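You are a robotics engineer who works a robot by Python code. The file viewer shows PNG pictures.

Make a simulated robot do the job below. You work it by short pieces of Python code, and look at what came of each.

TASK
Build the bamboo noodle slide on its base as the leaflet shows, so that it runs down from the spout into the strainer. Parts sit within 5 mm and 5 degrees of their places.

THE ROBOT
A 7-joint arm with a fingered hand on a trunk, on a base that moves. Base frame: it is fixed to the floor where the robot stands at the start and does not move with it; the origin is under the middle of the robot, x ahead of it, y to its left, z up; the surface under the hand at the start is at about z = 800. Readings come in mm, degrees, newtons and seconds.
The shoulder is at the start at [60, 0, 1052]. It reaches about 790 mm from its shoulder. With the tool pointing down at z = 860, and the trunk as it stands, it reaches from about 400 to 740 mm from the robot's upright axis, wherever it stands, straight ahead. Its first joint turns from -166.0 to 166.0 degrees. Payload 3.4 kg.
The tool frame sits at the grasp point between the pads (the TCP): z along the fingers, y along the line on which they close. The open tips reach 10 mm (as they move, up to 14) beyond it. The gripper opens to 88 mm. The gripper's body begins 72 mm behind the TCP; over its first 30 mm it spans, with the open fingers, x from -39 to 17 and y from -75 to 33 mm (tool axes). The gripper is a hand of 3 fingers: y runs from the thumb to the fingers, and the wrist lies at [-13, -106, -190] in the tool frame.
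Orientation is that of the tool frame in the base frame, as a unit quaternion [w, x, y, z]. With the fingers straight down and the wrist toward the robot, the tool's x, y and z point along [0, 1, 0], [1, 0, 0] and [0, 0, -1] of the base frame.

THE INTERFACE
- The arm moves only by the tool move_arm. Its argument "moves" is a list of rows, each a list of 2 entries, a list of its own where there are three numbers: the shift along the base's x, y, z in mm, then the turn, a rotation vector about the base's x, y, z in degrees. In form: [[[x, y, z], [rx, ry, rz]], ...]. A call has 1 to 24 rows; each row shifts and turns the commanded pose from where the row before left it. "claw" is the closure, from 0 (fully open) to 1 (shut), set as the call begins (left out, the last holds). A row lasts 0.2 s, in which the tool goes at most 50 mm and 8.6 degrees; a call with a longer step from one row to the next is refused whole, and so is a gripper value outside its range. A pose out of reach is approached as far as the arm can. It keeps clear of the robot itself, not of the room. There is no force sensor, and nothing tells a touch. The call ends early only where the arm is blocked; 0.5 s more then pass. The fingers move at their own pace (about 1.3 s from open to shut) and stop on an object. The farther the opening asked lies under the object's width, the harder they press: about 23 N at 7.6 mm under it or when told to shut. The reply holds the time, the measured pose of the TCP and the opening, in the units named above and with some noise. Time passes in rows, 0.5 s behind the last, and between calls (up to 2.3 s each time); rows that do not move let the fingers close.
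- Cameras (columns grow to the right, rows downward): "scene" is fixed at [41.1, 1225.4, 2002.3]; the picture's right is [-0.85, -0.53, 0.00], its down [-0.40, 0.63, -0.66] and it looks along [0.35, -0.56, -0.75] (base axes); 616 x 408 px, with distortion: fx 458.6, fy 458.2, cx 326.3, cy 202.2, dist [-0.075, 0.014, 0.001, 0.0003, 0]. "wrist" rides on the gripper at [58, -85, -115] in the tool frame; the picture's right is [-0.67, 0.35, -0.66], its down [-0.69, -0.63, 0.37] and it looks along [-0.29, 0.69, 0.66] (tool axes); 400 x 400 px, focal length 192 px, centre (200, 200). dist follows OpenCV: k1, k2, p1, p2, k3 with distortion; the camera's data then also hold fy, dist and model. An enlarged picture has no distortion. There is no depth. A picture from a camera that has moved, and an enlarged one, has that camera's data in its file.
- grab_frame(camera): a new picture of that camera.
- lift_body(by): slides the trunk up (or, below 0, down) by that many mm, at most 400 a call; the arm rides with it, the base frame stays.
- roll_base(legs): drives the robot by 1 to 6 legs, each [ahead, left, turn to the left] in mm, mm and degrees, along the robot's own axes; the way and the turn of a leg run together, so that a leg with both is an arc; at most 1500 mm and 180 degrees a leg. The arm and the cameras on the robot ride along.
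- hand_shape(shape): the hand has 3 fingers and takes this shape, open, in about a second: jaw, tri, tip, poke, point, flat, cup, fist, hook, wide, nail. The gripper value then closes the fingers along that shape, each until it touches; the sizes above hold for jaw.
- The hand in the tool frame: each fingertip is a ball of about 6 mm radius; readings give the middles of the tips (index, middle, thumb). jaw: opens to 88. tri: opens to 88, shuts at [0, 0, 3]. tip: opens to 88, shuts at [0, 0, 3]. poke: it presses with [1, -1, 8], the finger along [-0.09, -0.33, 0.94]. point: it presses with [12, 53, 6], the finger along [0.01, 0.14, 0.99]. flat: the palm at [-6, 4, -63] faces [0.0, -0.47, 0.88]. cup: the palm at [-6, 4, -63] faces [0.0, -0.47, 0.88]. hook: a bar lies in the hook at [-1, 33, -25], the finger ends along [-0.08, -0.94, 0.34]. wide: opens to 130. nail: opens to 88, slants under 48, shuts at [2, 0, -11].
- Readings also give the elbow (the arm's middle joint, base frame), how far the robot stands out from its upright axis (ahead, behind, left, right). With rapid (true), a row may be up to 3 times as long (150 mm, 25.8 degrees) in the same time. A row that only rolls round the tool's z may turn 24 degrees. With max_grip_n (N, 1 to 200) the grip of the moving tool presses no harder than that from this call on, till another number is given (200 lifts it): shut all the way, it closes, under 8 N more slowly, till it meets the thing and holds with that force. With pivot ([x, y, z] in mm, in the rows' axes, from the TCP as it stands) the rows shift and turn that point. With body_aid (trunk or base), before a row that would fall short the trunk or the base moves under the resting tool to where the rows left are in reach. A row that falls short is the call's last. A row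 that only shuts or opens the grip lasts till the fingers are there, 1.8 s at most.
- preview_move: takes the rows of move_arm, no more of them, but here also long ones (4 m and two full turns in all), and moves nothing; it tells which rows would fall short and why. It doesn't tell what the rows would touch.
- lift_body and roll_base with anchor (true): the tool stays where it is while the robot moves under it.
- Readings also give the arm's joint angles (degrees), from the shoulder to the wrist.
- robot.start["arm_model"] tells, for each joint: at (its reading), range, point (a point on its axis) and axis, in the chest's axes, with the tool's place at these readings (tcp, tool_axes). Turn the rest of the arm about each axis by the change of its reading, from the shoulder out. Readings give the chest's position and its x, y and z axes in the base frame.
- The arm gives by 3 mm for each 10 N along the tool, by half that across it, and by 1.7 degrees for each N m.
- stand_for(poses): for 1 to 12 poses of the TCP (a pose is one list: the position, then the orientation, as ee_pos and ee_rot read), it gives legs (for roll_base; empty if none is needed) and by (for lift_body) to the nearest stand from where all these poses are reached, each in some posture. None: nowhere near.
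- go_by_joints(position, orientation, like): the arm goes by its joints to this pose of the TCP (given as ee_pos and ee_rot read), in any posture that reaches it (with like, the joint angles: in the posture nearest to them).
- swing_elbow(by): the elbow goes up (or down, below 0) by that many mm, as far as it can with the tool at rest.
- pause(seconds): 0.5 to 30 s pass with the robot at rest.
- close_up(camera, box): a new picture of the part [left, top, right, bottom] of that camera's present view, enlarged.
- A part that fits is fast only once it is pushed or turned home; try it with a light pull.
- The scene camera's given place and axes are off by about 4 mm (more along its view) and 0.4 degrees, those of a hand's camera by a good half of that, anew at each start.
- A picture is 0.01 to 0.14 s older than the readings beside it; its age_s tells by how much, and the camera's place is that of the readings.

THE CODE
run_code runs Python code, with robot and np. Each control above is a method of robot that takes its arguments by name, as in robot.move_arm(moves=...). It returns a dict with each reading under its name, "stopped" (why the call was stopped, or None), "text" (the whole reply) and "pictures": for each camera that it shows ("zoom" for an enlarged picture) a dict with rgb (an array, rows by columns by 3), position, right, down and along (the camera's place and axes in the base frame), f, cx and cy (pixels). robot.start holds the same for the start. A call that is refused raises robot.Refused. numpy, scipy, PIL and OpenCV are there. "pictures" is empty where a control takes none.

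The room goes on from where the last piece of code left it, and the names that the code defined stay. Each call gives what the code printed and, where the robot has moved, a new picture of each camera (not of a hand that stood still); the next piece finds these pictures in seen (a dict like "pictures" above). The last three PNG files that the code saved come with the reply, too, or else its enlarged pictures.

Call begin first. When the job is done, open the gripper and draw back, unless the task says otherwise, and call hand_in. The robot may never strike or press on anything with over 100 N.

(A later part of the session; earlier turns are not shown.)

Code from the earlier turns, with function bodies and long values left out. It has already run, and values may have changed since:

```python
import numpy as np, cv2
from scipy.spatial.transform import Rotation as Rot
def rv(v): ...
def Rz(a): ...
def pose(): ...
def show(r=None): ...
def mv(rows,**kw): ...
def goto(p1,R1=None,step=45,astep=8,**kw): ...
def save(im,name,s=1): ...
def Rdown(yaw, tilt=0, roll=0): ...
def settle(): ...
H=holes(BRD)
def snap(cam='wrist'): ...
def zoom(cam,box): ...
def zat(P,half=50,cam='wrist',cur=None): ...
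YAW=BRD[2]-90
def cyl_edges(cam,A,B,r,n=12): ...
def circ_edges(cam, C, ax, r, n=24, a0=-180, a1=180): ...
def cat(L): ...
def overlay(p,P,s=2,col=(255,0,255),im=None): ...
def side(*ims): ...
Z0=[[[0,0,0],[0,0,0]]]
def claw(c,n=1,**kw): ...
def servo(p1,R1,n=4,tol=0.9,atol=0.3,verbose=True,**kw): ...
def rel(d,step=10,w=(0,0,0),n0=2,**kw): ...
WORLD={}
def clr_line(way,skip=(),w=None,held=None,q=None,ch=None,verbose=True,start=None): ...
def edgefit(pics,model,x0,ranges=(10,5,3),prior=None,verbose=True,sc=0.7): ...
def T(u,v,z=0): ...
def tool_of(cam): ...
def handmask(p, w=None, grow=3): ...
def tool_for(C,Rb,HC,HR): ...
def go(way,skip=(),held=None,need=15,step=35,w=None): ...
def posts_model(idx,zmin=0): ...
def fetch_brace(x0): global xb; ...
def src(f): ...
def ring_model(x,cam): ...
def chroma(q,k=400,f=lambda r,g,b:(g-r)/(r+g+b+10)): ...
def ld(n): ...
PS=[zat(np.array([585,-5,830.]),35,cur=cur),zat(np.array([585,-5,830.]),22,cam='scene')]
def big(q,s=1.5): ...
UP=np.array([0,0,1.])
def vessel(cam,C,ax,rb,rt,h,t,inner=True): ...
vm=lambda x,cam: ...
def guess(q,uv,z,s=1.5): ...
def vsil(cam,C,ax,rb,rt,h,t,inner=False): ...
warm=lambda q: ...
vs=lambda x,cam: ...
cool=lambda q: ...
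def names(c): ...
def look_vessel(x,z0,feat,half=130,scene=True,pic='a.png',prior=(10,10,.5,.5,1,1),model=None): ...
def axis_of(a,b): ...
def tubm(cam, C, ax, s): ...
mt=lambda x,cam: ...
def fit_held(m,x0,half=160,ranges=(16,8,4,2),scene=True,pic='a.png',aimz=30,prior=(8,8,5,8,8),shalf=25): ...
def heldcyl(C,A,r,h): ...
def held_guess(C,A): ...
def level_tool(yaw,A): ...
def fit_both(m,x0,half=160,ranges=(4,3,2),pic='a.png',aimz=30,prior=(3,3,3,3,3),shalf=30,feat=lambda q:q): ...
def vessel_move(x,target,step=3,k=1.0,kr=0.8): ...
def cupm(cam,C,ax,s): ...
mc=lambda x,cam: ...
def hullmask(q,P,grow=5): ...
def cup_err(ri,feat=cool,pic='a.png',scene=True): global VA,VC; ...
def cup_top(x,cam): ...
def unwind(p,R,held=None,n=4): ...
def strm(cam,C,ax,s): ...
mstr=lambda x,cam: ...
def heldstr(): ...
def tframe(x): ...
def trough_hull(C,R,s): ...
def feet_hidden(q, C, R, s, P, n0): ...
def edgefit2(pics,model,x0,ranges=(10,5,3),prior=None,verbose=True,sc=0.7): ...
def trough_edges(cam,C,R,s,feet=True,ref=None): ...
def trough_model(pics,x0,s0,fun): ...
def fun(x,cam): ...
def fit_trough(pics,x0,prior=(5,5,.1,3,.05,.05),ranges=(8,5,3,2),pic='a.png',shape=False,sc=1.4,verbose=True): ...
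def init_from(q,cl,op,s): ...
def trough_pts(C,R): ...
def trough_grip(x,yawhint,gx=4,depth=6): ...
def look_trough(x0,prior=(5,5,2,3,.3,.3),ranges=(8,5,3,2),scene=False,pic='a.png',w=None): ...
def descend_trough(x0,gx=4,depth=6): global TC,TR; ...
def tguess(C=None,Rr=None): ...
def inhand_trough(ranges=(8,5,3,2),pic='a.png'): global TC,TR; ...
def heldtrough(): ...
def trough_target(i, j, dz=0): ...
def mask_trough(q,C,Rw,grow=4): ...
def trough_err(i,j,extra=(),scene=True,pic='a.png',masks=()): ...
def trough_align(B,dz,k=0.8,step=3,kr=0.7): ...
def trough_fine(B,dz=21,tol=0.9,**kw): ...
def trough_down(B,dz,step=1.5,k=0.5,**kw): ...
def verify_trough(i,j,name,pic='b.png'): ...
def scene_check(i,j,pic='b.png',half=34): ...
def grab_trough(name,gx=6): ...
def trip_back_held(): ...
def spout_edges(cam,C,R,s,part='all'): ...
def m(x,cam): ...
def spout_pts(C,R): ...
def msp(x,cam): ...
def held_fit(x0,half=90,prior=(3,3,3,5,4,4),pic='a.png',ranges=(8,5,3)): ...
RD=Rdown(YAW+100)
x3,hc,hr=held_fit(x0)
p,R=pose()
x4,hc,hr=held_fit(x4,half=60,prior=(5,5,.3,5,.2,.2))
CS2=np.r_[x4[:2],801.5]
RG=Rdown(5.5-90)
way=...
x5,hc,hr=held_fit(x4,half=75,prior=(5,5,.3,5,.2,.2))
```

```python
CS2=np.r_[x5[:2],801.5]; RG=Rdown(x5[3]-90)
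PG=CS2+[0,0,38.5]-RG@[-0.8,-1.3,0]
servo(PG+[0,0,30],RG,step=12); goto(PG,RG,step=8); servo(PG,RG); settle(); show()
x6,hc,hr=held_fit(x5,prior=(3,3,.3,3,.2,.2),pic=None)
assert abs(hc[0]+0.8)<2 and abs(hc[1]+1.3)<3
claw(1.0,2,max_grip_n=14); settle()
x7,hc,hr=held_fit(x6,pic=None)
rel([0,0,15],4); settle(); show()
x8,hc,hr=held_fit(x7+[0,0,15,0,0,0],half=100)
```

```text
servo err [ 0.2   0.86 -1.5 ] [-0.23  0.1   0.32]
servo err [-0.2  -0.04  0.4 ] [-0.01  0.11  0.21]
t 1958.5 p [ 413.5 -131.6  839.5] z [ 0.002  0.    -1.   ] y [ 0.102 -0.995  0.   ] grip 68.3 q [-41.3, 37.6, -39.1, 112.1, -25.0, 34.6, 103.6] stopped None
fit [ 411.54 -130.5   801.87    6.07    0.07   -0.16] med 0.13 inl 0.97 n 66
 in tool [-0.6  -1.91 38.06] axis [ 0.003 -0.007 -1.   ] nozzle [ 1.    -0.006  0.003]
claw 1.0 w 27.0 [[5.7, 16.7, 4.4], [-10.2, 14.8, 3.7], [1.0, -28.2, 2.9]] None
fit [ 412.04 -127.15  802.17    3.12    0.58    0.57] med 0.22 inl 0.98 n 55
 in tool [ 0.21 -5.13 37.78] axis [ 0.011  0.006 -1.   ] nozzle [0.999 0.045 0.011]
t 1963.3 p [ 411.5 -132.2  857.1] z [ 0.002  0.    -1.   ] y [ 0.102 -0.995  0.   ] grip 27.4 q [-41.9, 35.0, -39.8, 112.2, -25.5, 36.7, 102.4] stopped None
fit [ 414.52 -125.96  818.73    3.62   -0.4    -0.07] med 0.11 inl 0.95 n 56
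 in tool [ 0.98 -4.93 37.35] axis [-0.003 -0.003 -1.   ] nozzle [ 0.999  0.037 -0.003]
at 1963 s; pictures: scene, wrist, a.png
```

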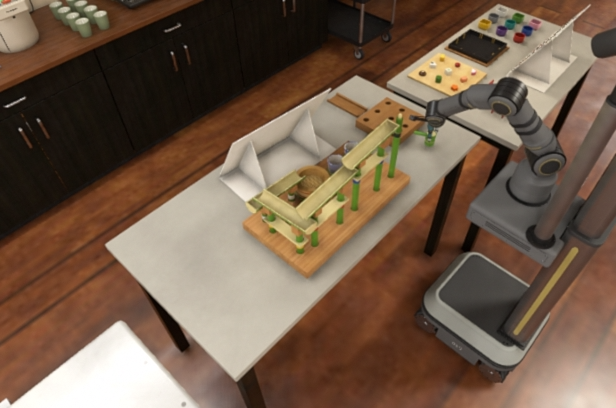

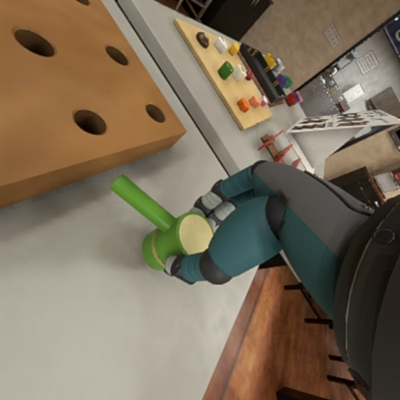

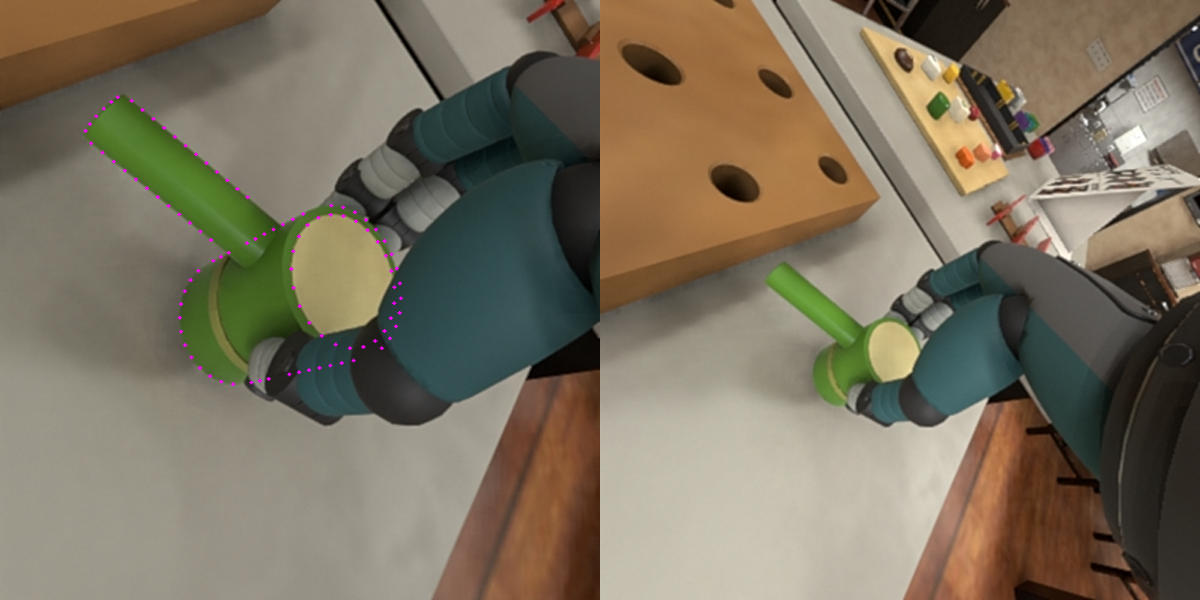

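```python
HCs=hc.copy(); HRs=hr.copy(); heldS=spout_pts(HCs,HRs)
WORLD.pop('spout',None)
CT=np.r_[H[0][:2],1099.8]; RT=Rz(YAW+90)
pT,RTl=tool_for(CT,RT,HCs,HRs); print(pT,RTl[:,2],np.degrees(np.arctan2(RTl[1,1],RTl[0,1])))
p,R=pose()
way=[(p+[0,0,110],R),(T(70,-250,1100),Rdown(YAW-35)),(T(50,-200,1200),RTl),(pT+[0,0,60],RTl)]
for k in range(1,len(way)+1): clr_line(way[:k],('table',),w=28,held=heldS)
```

```text
[ 457.399  131.371 1137.14 ] [-0.004 -0.003 -1.   ] -7.353718560018484
clearance {'arm': (102.7, 'black'), 'hand': (81.7, 'rack'), 'held': (36.9, 'rack')} ik err 0.0 q [-47.  18. -44. 109. -30.  53.  96.]
clearance {'arm': (102.7, 'black'), 'hand': (81.7, 'rack'), 'held': (36.9, 'rack')} ik err 0.0 q [-36.  11. -38.  90. -17.  51.  42.]
clearance {'arm': (102.7, 'black'), 'hand': (81.7, 'rack'), 'held': (36.9, 'rack')} ik err 0.0 q [-31.   5. -34.  77.   6.  62.  -6.]
clearance {'arm': (102.7, 'black'), 'hand': (70.3, 'black'), 'held': (36.9, 'rack')} ik err 0.0 q [-51.   7. -20.  74. -16.  67.  30.]
at 1963 s; pictures: none, as the robot has not moved
```

```python
go(way,skip=('table',),held=heldS,w=28,step=30); settle(); show()
def sguess():
    p,R=pose(); return np.r_[p+R@HCs,Rot.from_matrix(R@HRs).as_euler('ZYX',degrees=True)]
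x9,hc,hr=held_fit(sguess(),half=110)
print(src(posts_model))
zs=zat(CT+[0,10,40],30,cam='scene'); save(overlay(zs,msp(x9,zs)[0],1.5),'b.png')
```

```text
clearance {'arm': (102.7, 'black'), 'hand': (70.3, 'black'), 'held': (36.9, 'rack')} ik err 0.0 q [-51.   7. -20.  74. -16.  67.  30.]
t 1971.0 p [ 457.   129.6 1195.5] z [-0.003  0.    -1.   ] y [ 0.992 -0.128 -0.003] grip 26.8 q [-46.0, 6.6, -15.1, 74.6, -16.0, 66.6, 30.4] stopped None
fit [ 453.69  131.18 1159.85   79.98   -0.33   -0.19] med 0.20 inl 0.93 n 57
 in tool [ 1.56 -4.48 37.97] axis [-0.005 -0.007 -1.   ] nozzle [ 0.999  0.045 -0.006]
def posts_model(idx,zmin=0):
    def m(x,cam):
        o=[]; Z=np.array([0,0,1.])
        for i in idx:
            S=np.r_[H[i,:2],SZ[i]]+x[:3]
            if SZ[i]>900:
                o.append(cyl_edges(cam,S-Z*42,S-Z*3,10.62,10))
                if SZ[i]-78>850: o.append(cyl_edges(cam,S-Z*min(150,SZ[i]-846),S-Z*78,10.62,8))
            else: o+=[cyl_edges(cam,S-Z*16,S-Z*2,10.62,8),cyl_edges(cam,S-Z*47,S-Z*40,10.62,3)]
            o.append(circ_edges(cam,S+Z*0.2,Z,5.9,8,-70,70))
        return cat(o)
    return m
at 1971 s; pictures: scene, wrist, a.png, b.png
```

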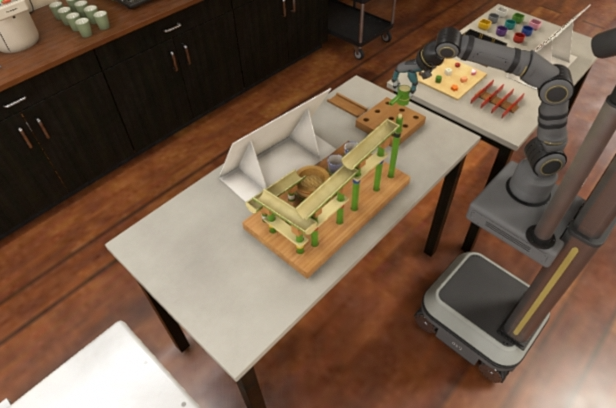

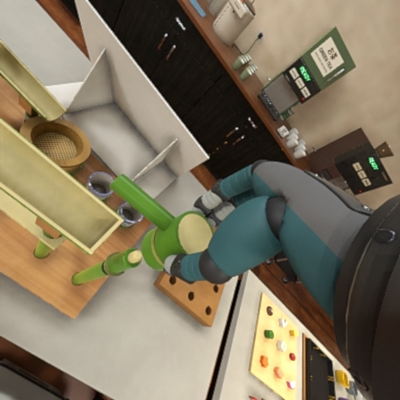

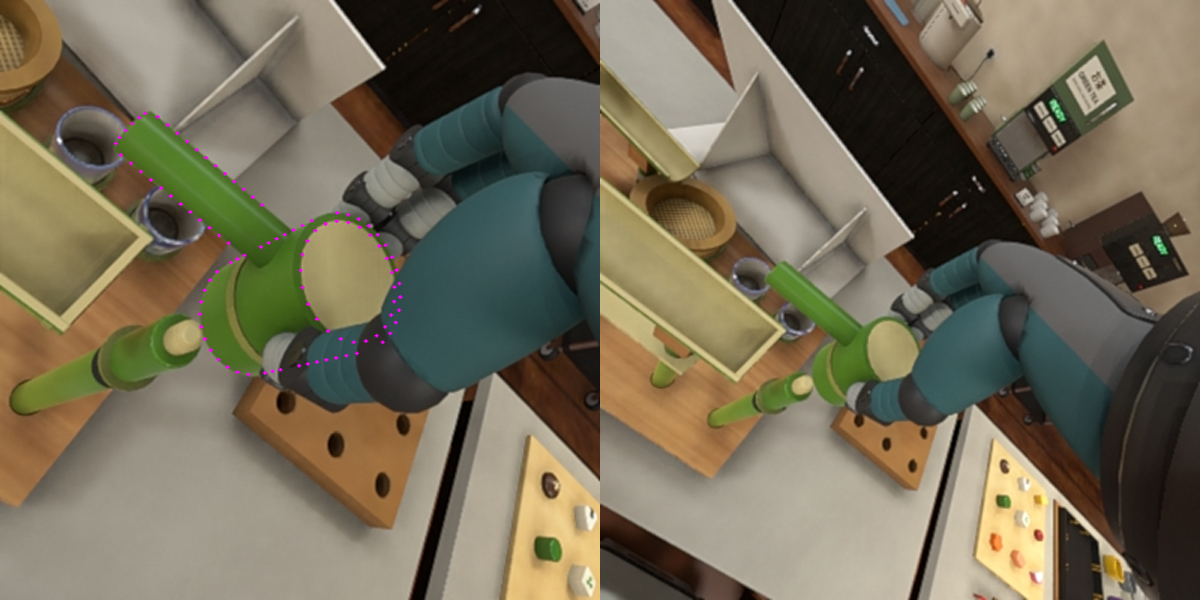

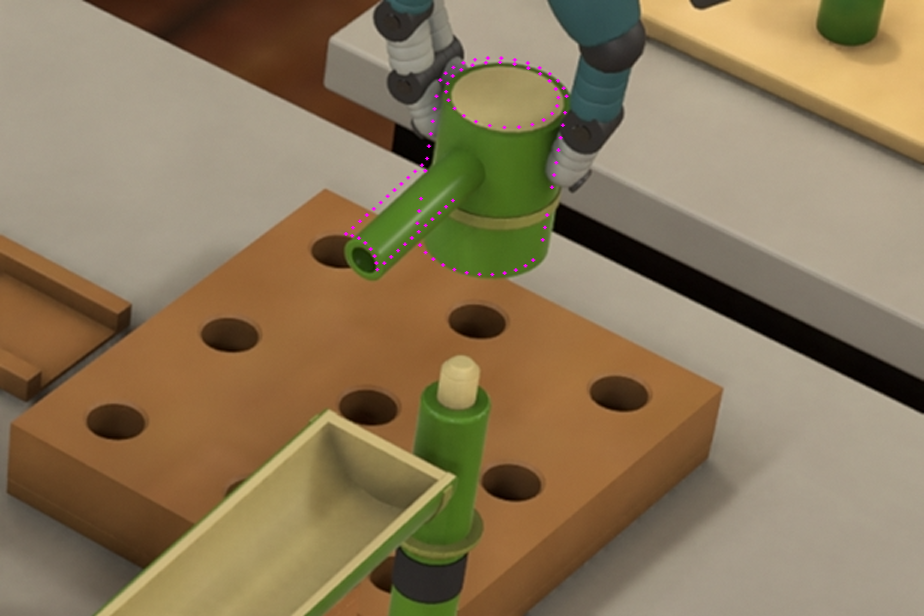

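```python
def mpeg(x,cam):
    S=np.array(x[:3]); Z=UP
    wrist=np.linalg.norm(cam['position']-S)<500
    o=[cyl_edges(cam,S-Z*(38 if wrist else 18),S-Z*2,10.62,8)]
    if PEGVIS:
        o+=[circ_edges(cam,S+Z*0.2,Z,5.9,8,-70,70),cyl_edges(cam,S+Z*5,S+Z*12,5.9,4),circ_edges(cam,S,Z,10.62,8,100,130),circ_edges(cam,S,Z,10.62,8,230,260)]
    return cat(o)
PEGVIS=True
def two(x0,S0,half=100,pic='a.png',fitpeg=True):
    cur=snap(); zw=handmask(zat(np.array(x0[:3])+[0,10,10],half,cur=cur)); p,R=tool_of(cur)
    zs=zat(np.r_[S0[:2],(S0[2]+x0[2])/2+20]+[0,10,0],26,cam='scene')
    xw=edgefit([zw],msp,x0,ranges=(6,4,3),prior=[3,3,3,4,3,3])
    xs=edgefit([zs],msp,xw,ranges=(10,5,3),prior=[3,3,.5,3,1,1])
    xb=edgefit([zw,zs],msp,xw,ranges=(8,5,3),prior=[3,3,3,4,3,3])
    Sw=edgefit([zw],mpeg,S0,ranges=(6,4,3),prior=[3,3,.3])
    Ss=edgefit([zs],mpeg,S0,ranges=(8,4,3),prior=[3,3,.3])
    Sb=edgefit([zw,zs],mpeg,S0,ranges=(8,4,3),prior=[3,3,3])
    print('rel wrist',(xw[:3]-Sw).round(2),'scene',(xs[:3]-Ss).round(2),'both',(xb[:3]-Sb).round(2))
    C,Rb=tframe(xw); print(' in tool',(R.T@(C-p)).round(2),(R.T@Rb)[:,2].round(3),(R.T@Rb)[:,0].round(3))
    if pic: save(side(overlay(zw,np.vstack([msp(xw,zw)[0],mpeg(Sw,zw)[0]]),1.5),overlay(zs,np.vstack([msp(xs,zs)[0],mpeg(Ss,zs)[0]]),1.5)),pic)
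    return dict(xw=xw,xs=xs,xb=xb,Sw=Sw,Ss=Ss,Sb=Sb,zw=zw,zs=zs)
F=two(x9,CT)
```

```text
fit [ 453.64  131.13 1159.8    79.94   -0.15    0.09] med 0.21 inl 0.91 n 56
fit [ 451.12  131.19 1159.63   79.53    0.63   -0.02] med 0.39 inl 0.85 n 98
fit [ 453.38  130.91 1159.92   78.11    0.32   -2.26] med 0.84 inl 0.57 n 153
fit [ 454.4   132.09 1099.78] med 0.33 inl 0.94 n 48
fit [ 452.21  132.76 1099.79] med 0.24 inl 0.85 n 48
fit [ 451.51  134.67 1101.33] med 0.45 inl 0.71 n 96
rel wrist [-0.76 -0.96 60.03] scene [-1.09 -1.57 59.84] both [ 1.87 -3.76 58.59]
 in tool [ 1.5  -4.52 38.01] [-0.002 -0.003 -1.   ] [ 0.999  0.045 -0.002]
at 1971 s; pictures: a.png
```

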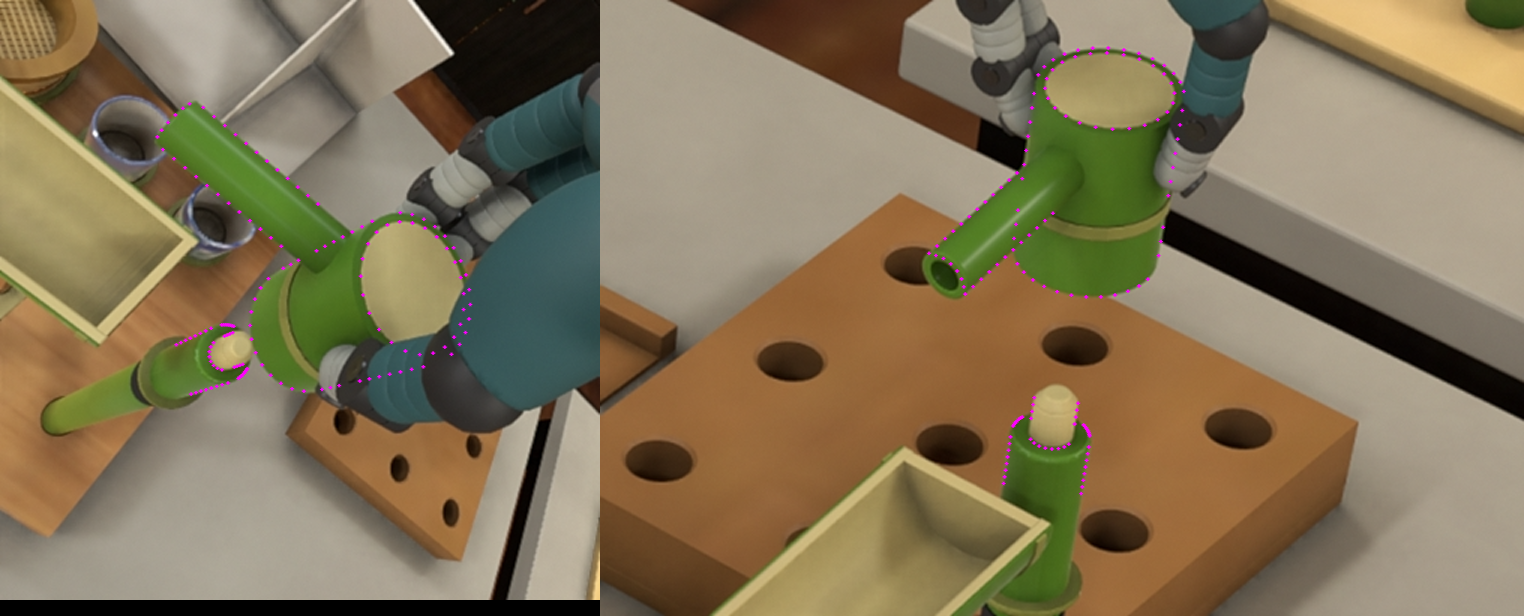

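```python
rel([0.9,1.2,-37],8,w=[0,0,0.7]); settle(); show()
HCs=np.array([1.5,-4.5,38.0]); HRs=hr.copy()
_m=mpeg
def mpeg(x,cam):
    S=np.array(x[:3]); Z=UP
    wrist=np.linalg.norm(cam['position']-S)<500
    if wrist: o=[cyl_edges(cam,S-Z*40,S-Z*PW,10.62,10),cyl_edges(cam,S-Z*150,S-Z*80,10.62,6)]
    else:
        o=[cyl_edges(cam,S-Z*20,S-Z*PS,10.62,8),cyl_edges(cam,S-Z*150,S-Z*80,10.62,6)]
        if PEGVIS: o+=[circ_edges(cam,S+Z*0.2,Z,5.9,8,-70,70)]
    return cat(o)
PW=4;PS=2
F=two(sguess(),CT)
```

```text
t 1972.9 p [ 457.5  131.  1159.9] z [-0.004  0.002 -1.   ] y [ 0.993 -0.12  -0.004] grip 26.3 q [-46.2, 5.1, -14.7, 83.4, -17.6, 59.6, 32.8] stopped None
fit [ 452.49  134.07 1122.72   78.72   -0.85    0.51] med 0.33 inl 0.73 n 56
fit [ 452.06  133.69 1122.63   78.29   -0.18    0.3 ] med 0.21 inl 0.82 n 99
fit [ 452.3   133.9  1122.57   78.72   -0.73    0.2 ] med 0.37 inl 0.77 n 155
fit [ 453.46  132.72 1099.8 ] med 0.47 inl 0.84 n 31
fit [ 452.5   132.3  1099.81] med 0.06 inl 0.96 n 25
fit [ 451.9  134.  1101.2] med 0.23 inl 0.82 n 57
rel wrist [-0.97  1.35 22.92] scene [-0.44  1.39 22.82] both [ 0.41 -0.1  21.37]
 in tool [ 1.78 -5.16 37.62] [-0.014  0.004 -1.   ] [ 0.997  0.077 -0.013]
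at 1973 s; pictures: scene, wrist, a.png
```

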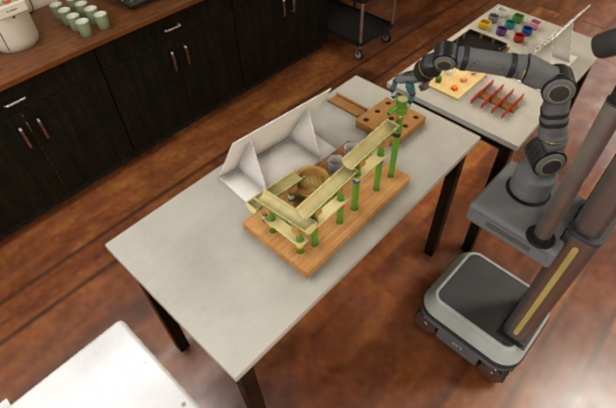

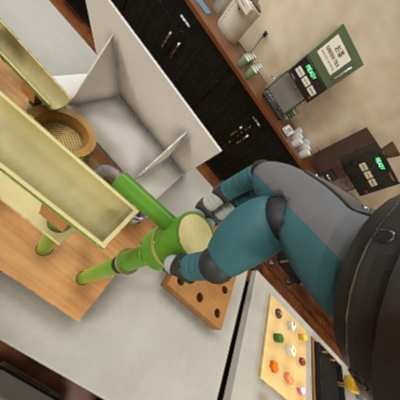

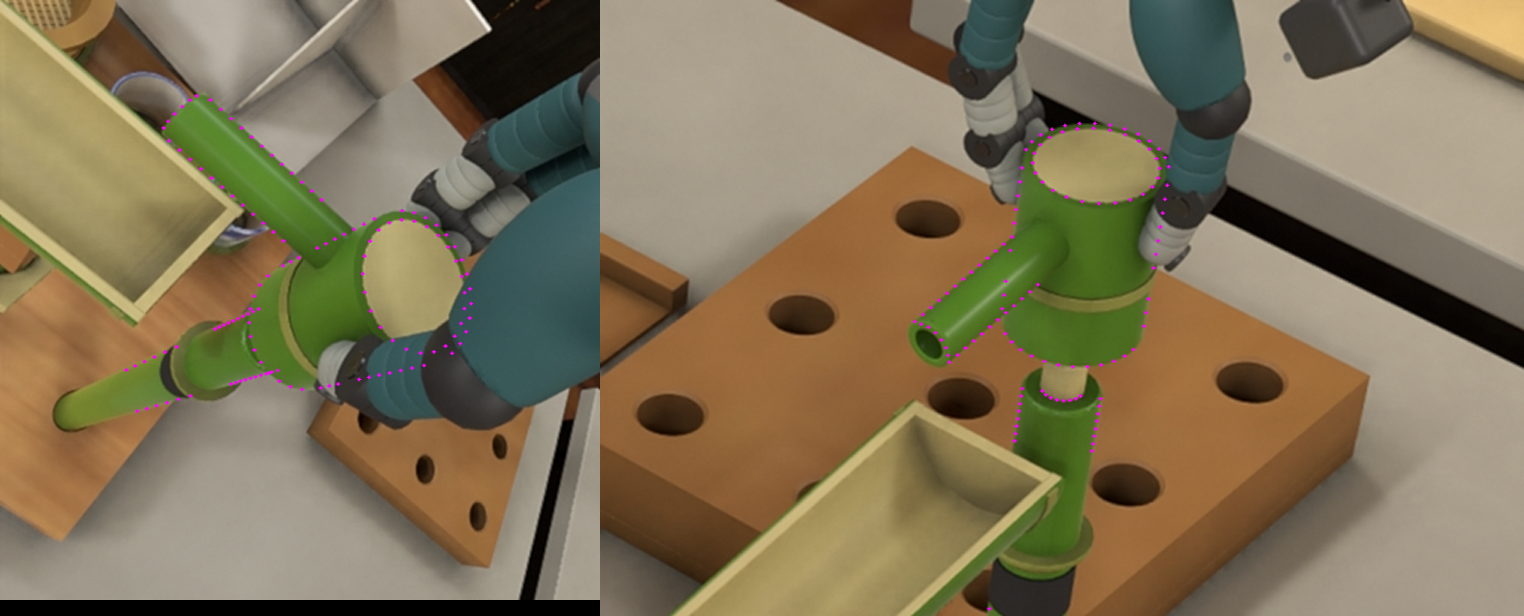

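```python
def upd_held(F):
    global HCs,HRs
    p,R=pose(); C,Rb=tframe(F['xw']); HCs=R.T@(C-p); HRs=R.T@Rb
upd_held(F)
p,R=pose(); w=np.array([0,0,1.9]); c=F['xw'][:3]
d=np.array([0.5,-1.1,-3])+rv(w)@(p-c)-(p-c)
rel(d,3,w=w); settle(); show()
F=two(sguess(),CT,pic='a.png'); upd_held(F)
```

```text
t 1974.3 p [ 458.5  128.3 1156. ] z [-0.001 -0.001 -1.   ] y [ 0.997 -0.083 -0.001] grip 25.9 q [-45.6, 4.7, -14.8, 84.4, -16.2, 58.1, 29.8] stopped None
fit [ 453.26  130.32 1119.2    82.2    -0.72    0.36] med 0.26 inl 0.88 n 57
fit [ 453.08  130.1  1119.13   82.22   -0.01    0.31] med 0.21 inl 0.84 n 100
fit [ 453.23  130.13 1119.02   82.09   -0.33    0.31] med 0.44 inl 0.84 n 157
fit [ 454.17  131.36 1099.8 ] med 0.27 inl 0.81 n 31
fit [ 452.47  132.35 1099.8 ] med 0.13 inl 0.92 n 26
fit [ 452.44  132.51 1099.93] med 0.22 inl 0.83 n 58
rel wrist [-0.92 -1.04 19.4 ] scene [ 0.61 -2.25 19.33] both [ 0.78 -2.38 19.1 ]
 in tool [ 1.13 -5.27 37.87] [-0.015  0.003 -1.   ] [ 0.999  0.052 -0.015]
at 1974 s; pictures: scene, wrist, a.png
```

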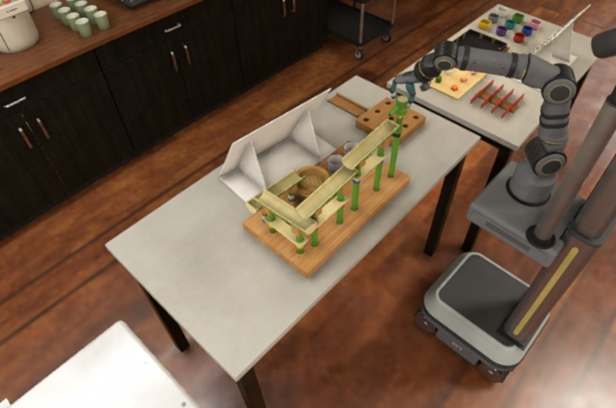

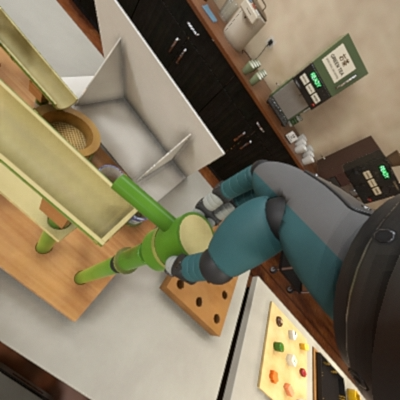

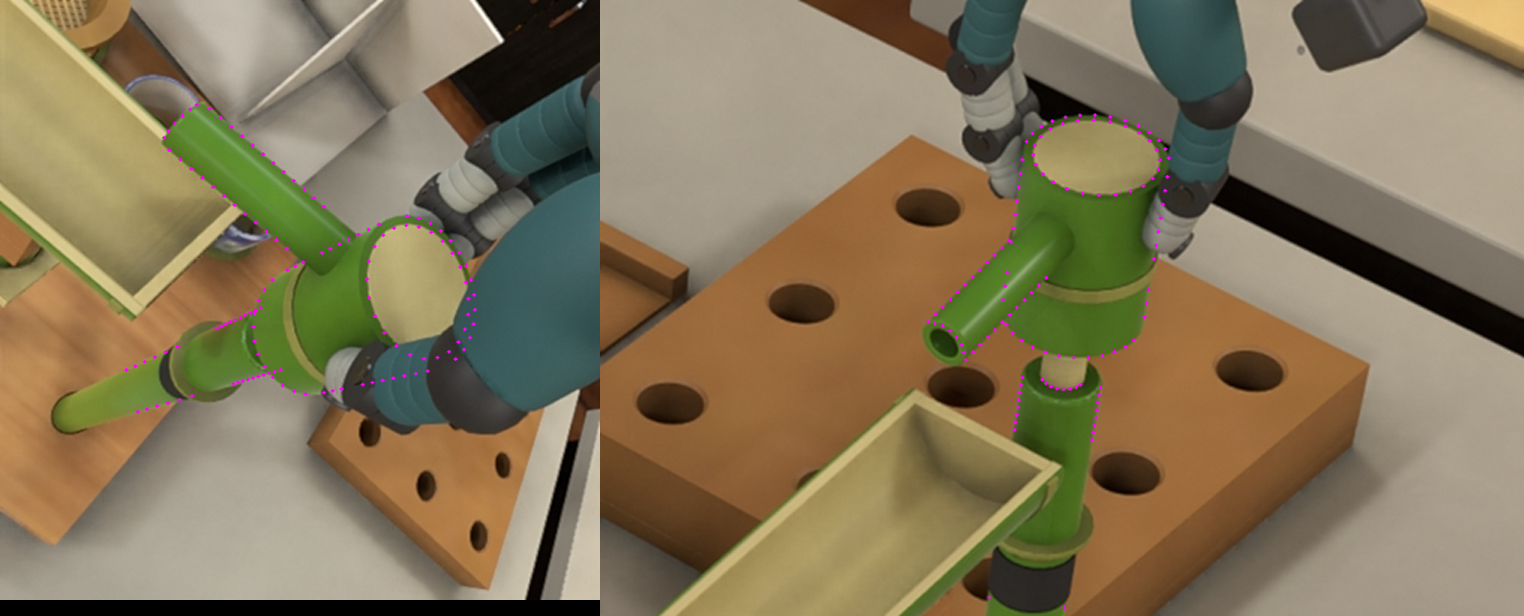

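```python
p,R=pose(); w=np.array([0,0,-1.2]); c=F['xw'][:3]
d=np.array([-0.1,1.7,0])+rv(w)@(p-c)-(p-c)
r=mv([[list(map(float,d)),list(map(float,w))]]+Z0*1+[[[0,0,-2.],[0,0,0]]]*4+Z0*2); settle(); show()
PEGVIS=False; PW=14; PS=6
F=two(sguess(),CT,pic='a.png'); upd_held(F)
```

```text
t 1976.6 p [ 458.1  130.9 1147.3] z [-0.    -0.006 -1.   ] y [ 0.995 -0.105  0.   ] grip 25.9 q [-46.0, 4.6, -14.5, 86.0, -17.8, 57.2, 32.5] stopped None
fit [ 452.34  132.63 1110.55   81.05   -0.75    0.19] med 0.24 inl 0.88 n 56
fit [ 452.35  131.8  1110.57   81.03   -0.03    0.38] med 0.24 inl 0.76 n 100
fit [ 452.06  132.4  1110.9    80.98   -0.18    0.52] med 0.28 inl 0.83 n 156
fit [ 453.    132.45 1099.8 ] med 0.46 inl 0.74 n 31
fit [ 452.24  132.63 1099.8 ] med 0.01 inl 0.94 n 18
fit [ 452.07  133.06 1099.8 ] med 0.20 inl 0.86 n 50
rel wrist [-0.67  0.18 10.75] scene [ 0.11 -0.82 10.77] both [-0.01 -0.66 11.1 ]
 in tool [ 1.14 -5.23 37.75] [-0.015  0.001 -1.   ] [ 0.999  0.052 -0.015]
at 1977 s; pictures: scene, wrist, a.png
```

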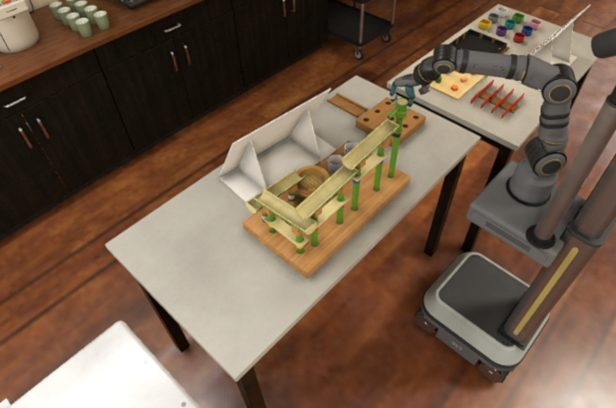

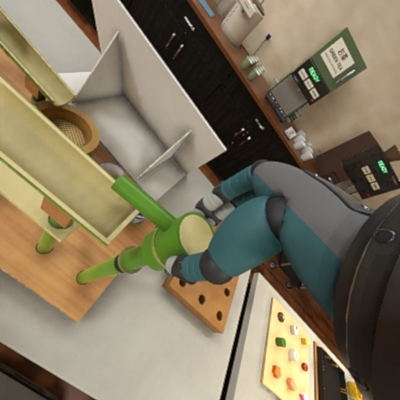

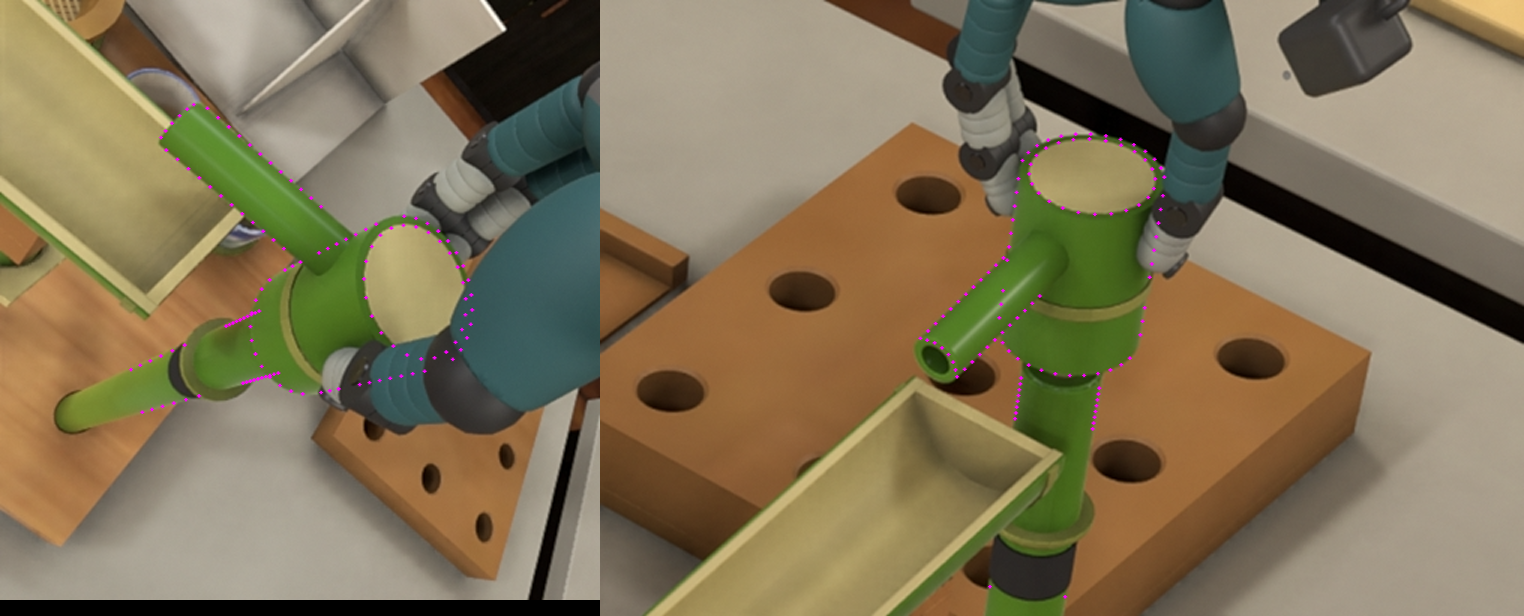

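```python
rel([0,0.3,-8],2,w=[0,0,-0.3]); settle(); show()
PW=24; PS=14
F=two(sguess(),CT,pic=None); upd_held(F)
rel([0,0,-(F['xw'][2]-1099.8)-2],1.5); settle(); show()
x0=sguess(); x0[2]=max(x0[2],1099.8)
PW=28; PS=16
F=two(x0,CT,pic='a.png')
```

```text
t 1978.7 p [ 457.5  130.9 1140. ] z [-0.003 -0.005 -1.   ] y [ 0.994 -0.113 -0.003] grip 25.8 q [-46.3, 4.6, -14.4, 87.5, -18.7, 56.1, 34.0] stopped None
fit [ 451.85  134.33 1102.59   80.78   -0.3     0.18] med 0.28 inl 0.86 n 57
fit [ 452.47  133.49 1102.57   81.35    0.02    0.19] med 0.24 inl 0.84 n 100
fit [ 451.86  134.09 1103.07   81.02    0.25    0.5 ] med 0.32 inl 0.80 n 157
fit [ 451.8   133.28 1099.8 ] med 0.41 inl 0.72 n 32
fit [ 452.35  132.85 1099.8 ] med 0.04 inl 0.94 n 18
fit [ 452.32  132.91 1099.8 ] med 0.26 inl 0.78 n 49
rel wrist [0.05 1.05 2.79] scene [0.12 0.64 2.77] both [-0.46  1.18  3.27]
 in tool [ 1.44 -5.23 37.75] [-0.008  0.002 -1.   ] [ 0.999  0.047 -0.008]
t 1980.4 p [ 457.3  131.6 1139.5] z [-0.    -0.003 -1.   ] y [ 0.994 -0.113  0.   ] grip 26.4 q [-46.3, 4.5, -14.3, 88.2, -18.9, 55.5, 34.3] stopped None
fit [ 451.62  132.6  1099.96   79.31    0.19   -0.28] med 0.26 inl 0.80 n 56
fit [ 452.24  133.21 1099.85   79.48    0.42   -0.34] med 0.26 inl 0.82 n 99
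fit [ 451.96  132.4  1099.23   79.26    0.56    0.31] med 0.25 inl 0.80 n 157
fit [ 451.07  131.88 1099.8 ] med 0.21 inl 0.81 n 32
fit [ 451.97  132.85 1099.8 ] med 0.01 inl 0.94 n 18
fit [ 452.87  130.41 1099.8 ] med 0.28 inl 0.78 n 49
rel wrist [0.55 0.72 0.16] scene [0.27 0.36 0.05] both [-0.91  1.99 -0.57]
 in tool [ 1.23 -5.11 37.27] [ 0.    -0.006 -1.   ] [0.997 0.074 0.   ]
at 1980 s; pictures: scene, wrist, a.png
```

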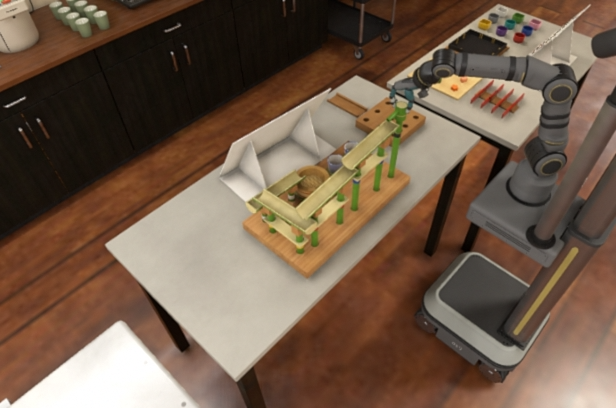

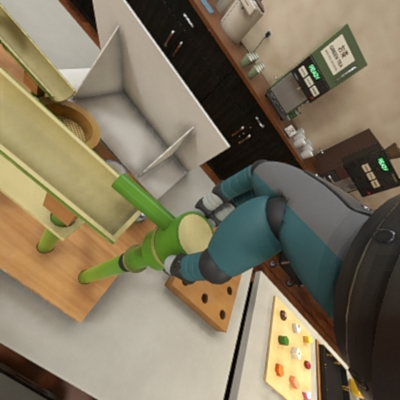

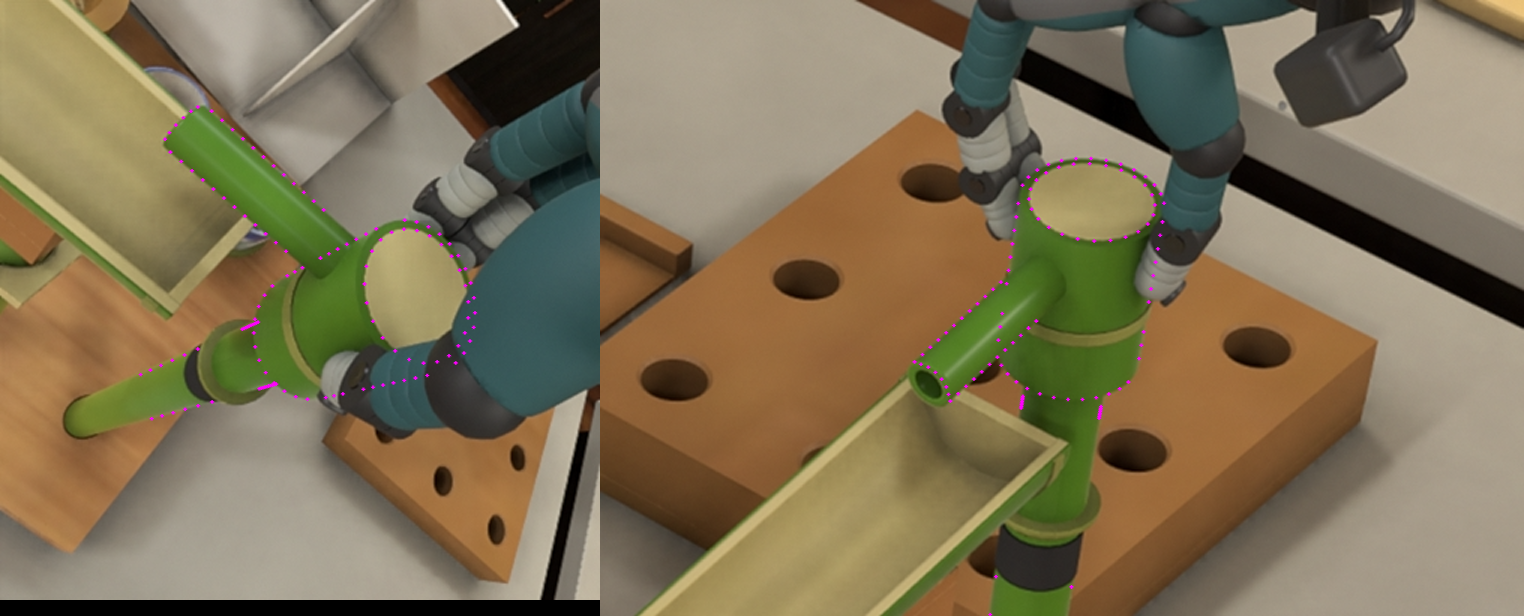

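```python
p,R=pose(); w=np.array([0,0,0.9]); c=np.r_[CT[:2],1137]
d=np.array([0,0,-2.0])+rv(w)@(p-c)-(p-c)
rel(d,1,w=w); settle(); show()
F=two(np.r_[CT,80,0,0],CT,pic=None)
rel([0,0,2.5],1.5); settle(); show()
claw(0.62,2); claw(0.5,2); claw(0.25,2); settle(); show()
F=two(np.r_[CT,80,0,0],CT,pic='a.png')
```

```text
t 1982.0 p [ 457.5  131.5 1137.3] z [ 0.  0. -1.] y [ 0.995 -0.097  0.   ] grip 26.4 q [-45.9, 4.3, -14.4, 88.5, -18.0, 54.8, 32.9] stopped None
fit [ 452.62  133.12 1100.35   80.58    0.3    -0.24] med 0.26 inl 0.87 n 54
fit [ 452.37  133.21 1100.26   80.99    0.38   -0.56] med 0.26 inl 0.86 n 98
fit [ 452.59  133.13 1100.14   80.76    0.19   -0.68] med 0.44 inl 0.77 n 152
fit [ 452.28  132.44 1099.8 ] med 0.31 inl 0.81 n 32
fit [ 452.13  132.76 1099.8 ] med 0.03 inl 0.94 n 18
fit [ 452.26  132.42 1099.8 ] med 0.23 inl 0.80 n 50
rel wrist [0.34 0.68 0.55] scene [0.24 0.45 0.46] both [0.33 0.71 0.34]
 in tool [ 1.08 -5.19 36.8 ] [ 0.006 -0.005 -1.   ] [0.998 0.067 0.005]
t 1983.4 p [ 457.4  131.7 1137.8] z [-0.003  0.    -1.   ] y [ 0.995 -0.097 -0.003] grip 26.2 q [-45.9, 4.3, -14.3, 88.4, -17.9, 55.0, 32.8] stopped None
claw 0.62 w 34.1 [[4.8, 23.4, 3.7], [-8.7, 22.3, 2.7], [-0.1, -26.6, 4.0]] None
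claw 0.5 w 44.3 [[5.3, 27.9, 3.1], [-9.8, 27.9, 3.7], [0.7, -29.7, 2.3]] None
claw 0.25 w 64.6 [[5.6, 38.2, 2.6], [-8.7, 39.6, 2.9], [-0.6, -39.4, 2.3]] None
t 1987.5 p [ 457.8  131.9 1136.9] z [-0.003  0.    -1.   ] y [ 0.995 -0.097 -0.003] grip 64.6 q [-45.9, 4.4, -14.3, 88.5, -17.9, 54.9, 32.8] stopped None
fit [ 452.19  132.85 1099.88   81.64    0.42   -0.22] med 0.22 inl 0.97 n 66
fit [ 452.4   132.83 1099.79   81.82    0.61   -0.42] med 0.25 inl 0.85 n 99
fit [ 452.41  132.82 1099.68   81.83    0.38   -0.32] med 0.24 inl 0.87 n 165
fit [ 451.82  132.39 1099.8 ] med 0.28 inl 0.72 n 32
fit [ 452.29  132.69 1099.8 ] med 0.02 inl 0.94 n 18
fit [ 452.65  131.7  1099.8 ] med 0.19 inl 0.76 n 51
rel wrist [0.37 0.46 0.08] scene [ 0.1   0.14 -0.01] both [-0.24  1.12 -0.12]
 in tool [ 1.   -5.44 36.5 ] [ 0.007 -0.006 -1.   ] [0.999 0.052 0.007]
at 1988 s; pictures: scene, wrist, a.png
```

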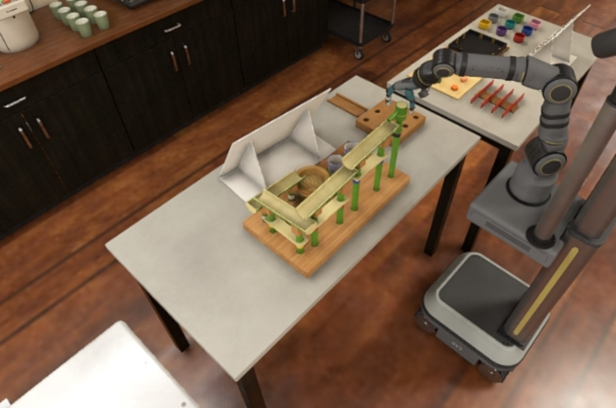

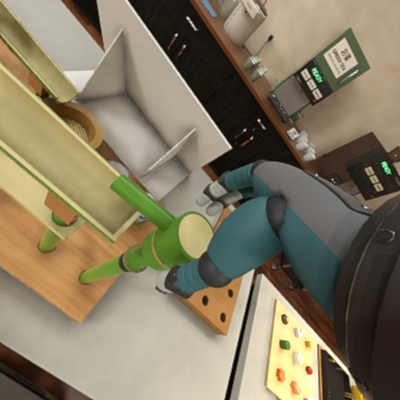

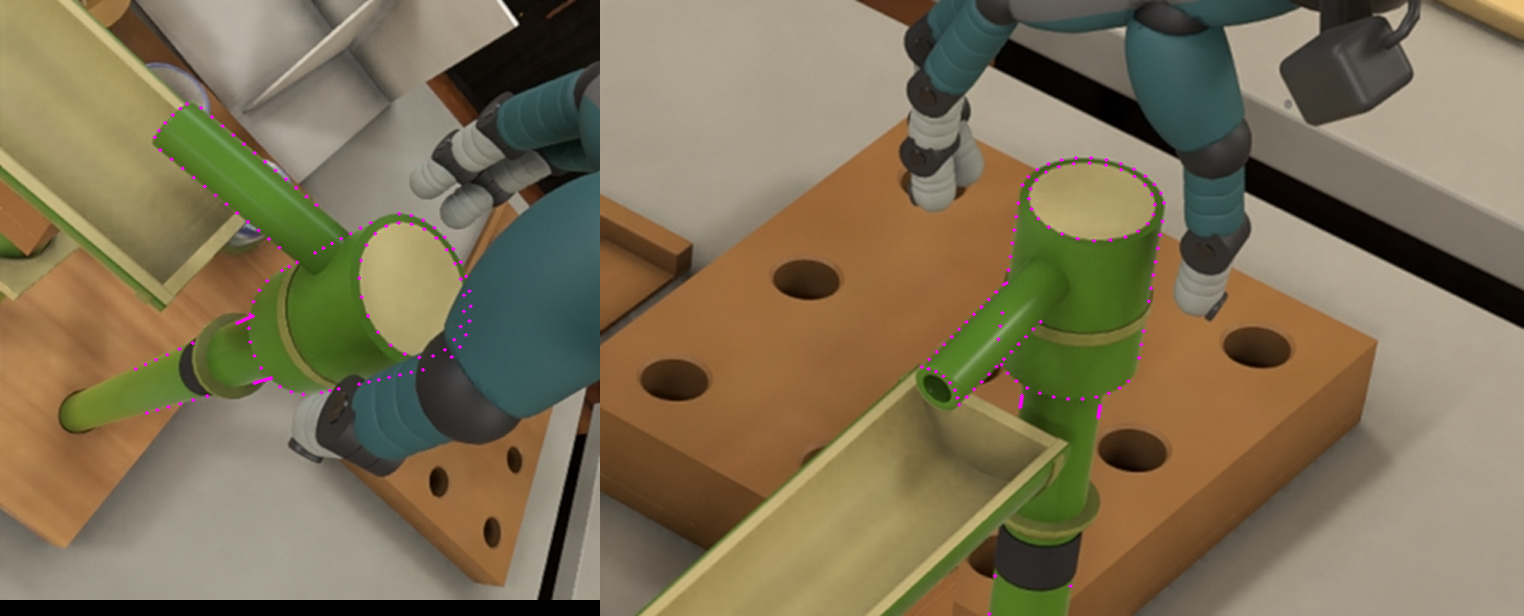

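```python
rel([0,0,70],10); settle()
WORLD['spout']=spout_pts(CT,Rz(81.7))[:,:3]
claw(0.0,1)
p,R=pose()
go([(p+T(-30,-120,0)-T(0,0,0)+[0,0,10],R)],need=20,w=88); settle(); show()
for ij in [(7,8),(5,6),(3,4),(1,2)]:
    print(ij); scene_check(*ij)
zs=zat(CT+[0,10,20],26,cam='scene'); xs=edgefit([zs],msp,np.r_[CT,81,0,0],ranges=(8,5,3),prior=[3,3,.5,3,1,1])
z=zoom('scene',[225,85,435,280]); save(z,'a.png')
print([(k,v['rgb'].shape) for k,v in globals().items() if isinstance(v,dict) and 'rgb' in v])
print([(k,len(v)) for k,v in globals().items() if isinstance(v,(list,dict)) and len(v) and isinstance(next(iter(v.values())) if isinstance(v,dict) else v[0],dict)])
```

```text
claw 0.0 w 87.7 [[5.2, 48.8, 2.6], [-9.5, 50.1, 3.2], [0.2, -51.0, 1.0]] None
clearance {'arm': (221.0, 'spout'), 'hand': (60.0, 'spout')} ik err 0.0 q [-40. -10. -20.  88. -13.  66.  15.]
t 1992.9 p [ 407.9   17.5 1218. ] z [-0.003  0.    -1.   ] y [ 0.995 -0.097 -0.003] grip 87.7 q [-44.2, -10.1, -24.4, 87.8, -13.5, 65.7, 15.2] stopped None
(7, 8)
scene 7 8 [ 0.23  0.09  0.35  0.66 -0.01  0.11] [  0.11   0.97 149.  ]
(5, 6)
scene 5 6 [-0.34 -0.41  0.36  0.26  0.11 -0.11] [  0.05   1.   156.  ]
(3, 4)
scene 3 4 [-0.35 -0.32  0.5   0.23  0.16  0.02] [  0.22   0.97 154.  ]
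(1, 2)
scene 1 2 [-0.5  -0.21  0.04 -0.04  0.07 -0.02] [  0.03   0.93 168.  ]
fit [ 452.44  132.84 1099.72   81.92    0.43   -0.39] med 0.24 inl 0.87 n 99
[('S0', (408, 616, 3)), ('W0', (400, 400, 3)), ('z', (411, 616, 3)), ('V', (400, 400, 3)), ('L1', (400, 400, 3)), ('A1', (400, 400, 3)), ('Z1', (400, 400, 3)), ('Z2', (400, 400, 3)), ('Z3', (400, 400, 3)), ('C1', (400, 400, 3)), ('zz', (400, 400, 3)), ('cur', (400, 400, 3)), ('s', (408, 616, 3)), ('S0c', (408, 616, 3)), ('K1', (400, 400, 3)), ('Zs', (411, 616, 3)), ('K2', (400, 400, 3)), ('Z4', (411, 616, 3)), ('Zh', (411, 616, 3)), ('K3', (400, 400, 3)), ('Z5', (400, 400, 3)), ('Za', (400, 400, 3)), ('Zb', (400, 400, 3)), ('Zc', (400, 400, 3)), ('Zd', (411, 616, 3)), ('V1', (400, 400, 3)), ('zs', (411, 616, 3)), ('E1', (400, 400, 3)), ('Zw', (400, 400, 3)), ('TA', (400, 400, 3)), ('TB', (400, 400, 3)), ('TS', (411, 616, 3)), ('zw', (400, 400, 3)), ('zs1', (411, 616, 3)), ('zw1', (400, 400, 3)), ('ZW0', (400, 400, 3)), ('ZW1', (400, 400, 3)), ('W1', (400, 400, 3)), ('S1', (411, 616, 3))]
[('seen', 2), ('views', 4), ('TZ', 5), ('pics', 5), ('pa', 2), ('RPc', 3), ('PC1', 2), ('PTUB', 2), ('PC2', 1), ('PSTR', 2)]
at 1993 s; pictures: scene, wrist, b.png, a.png
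```

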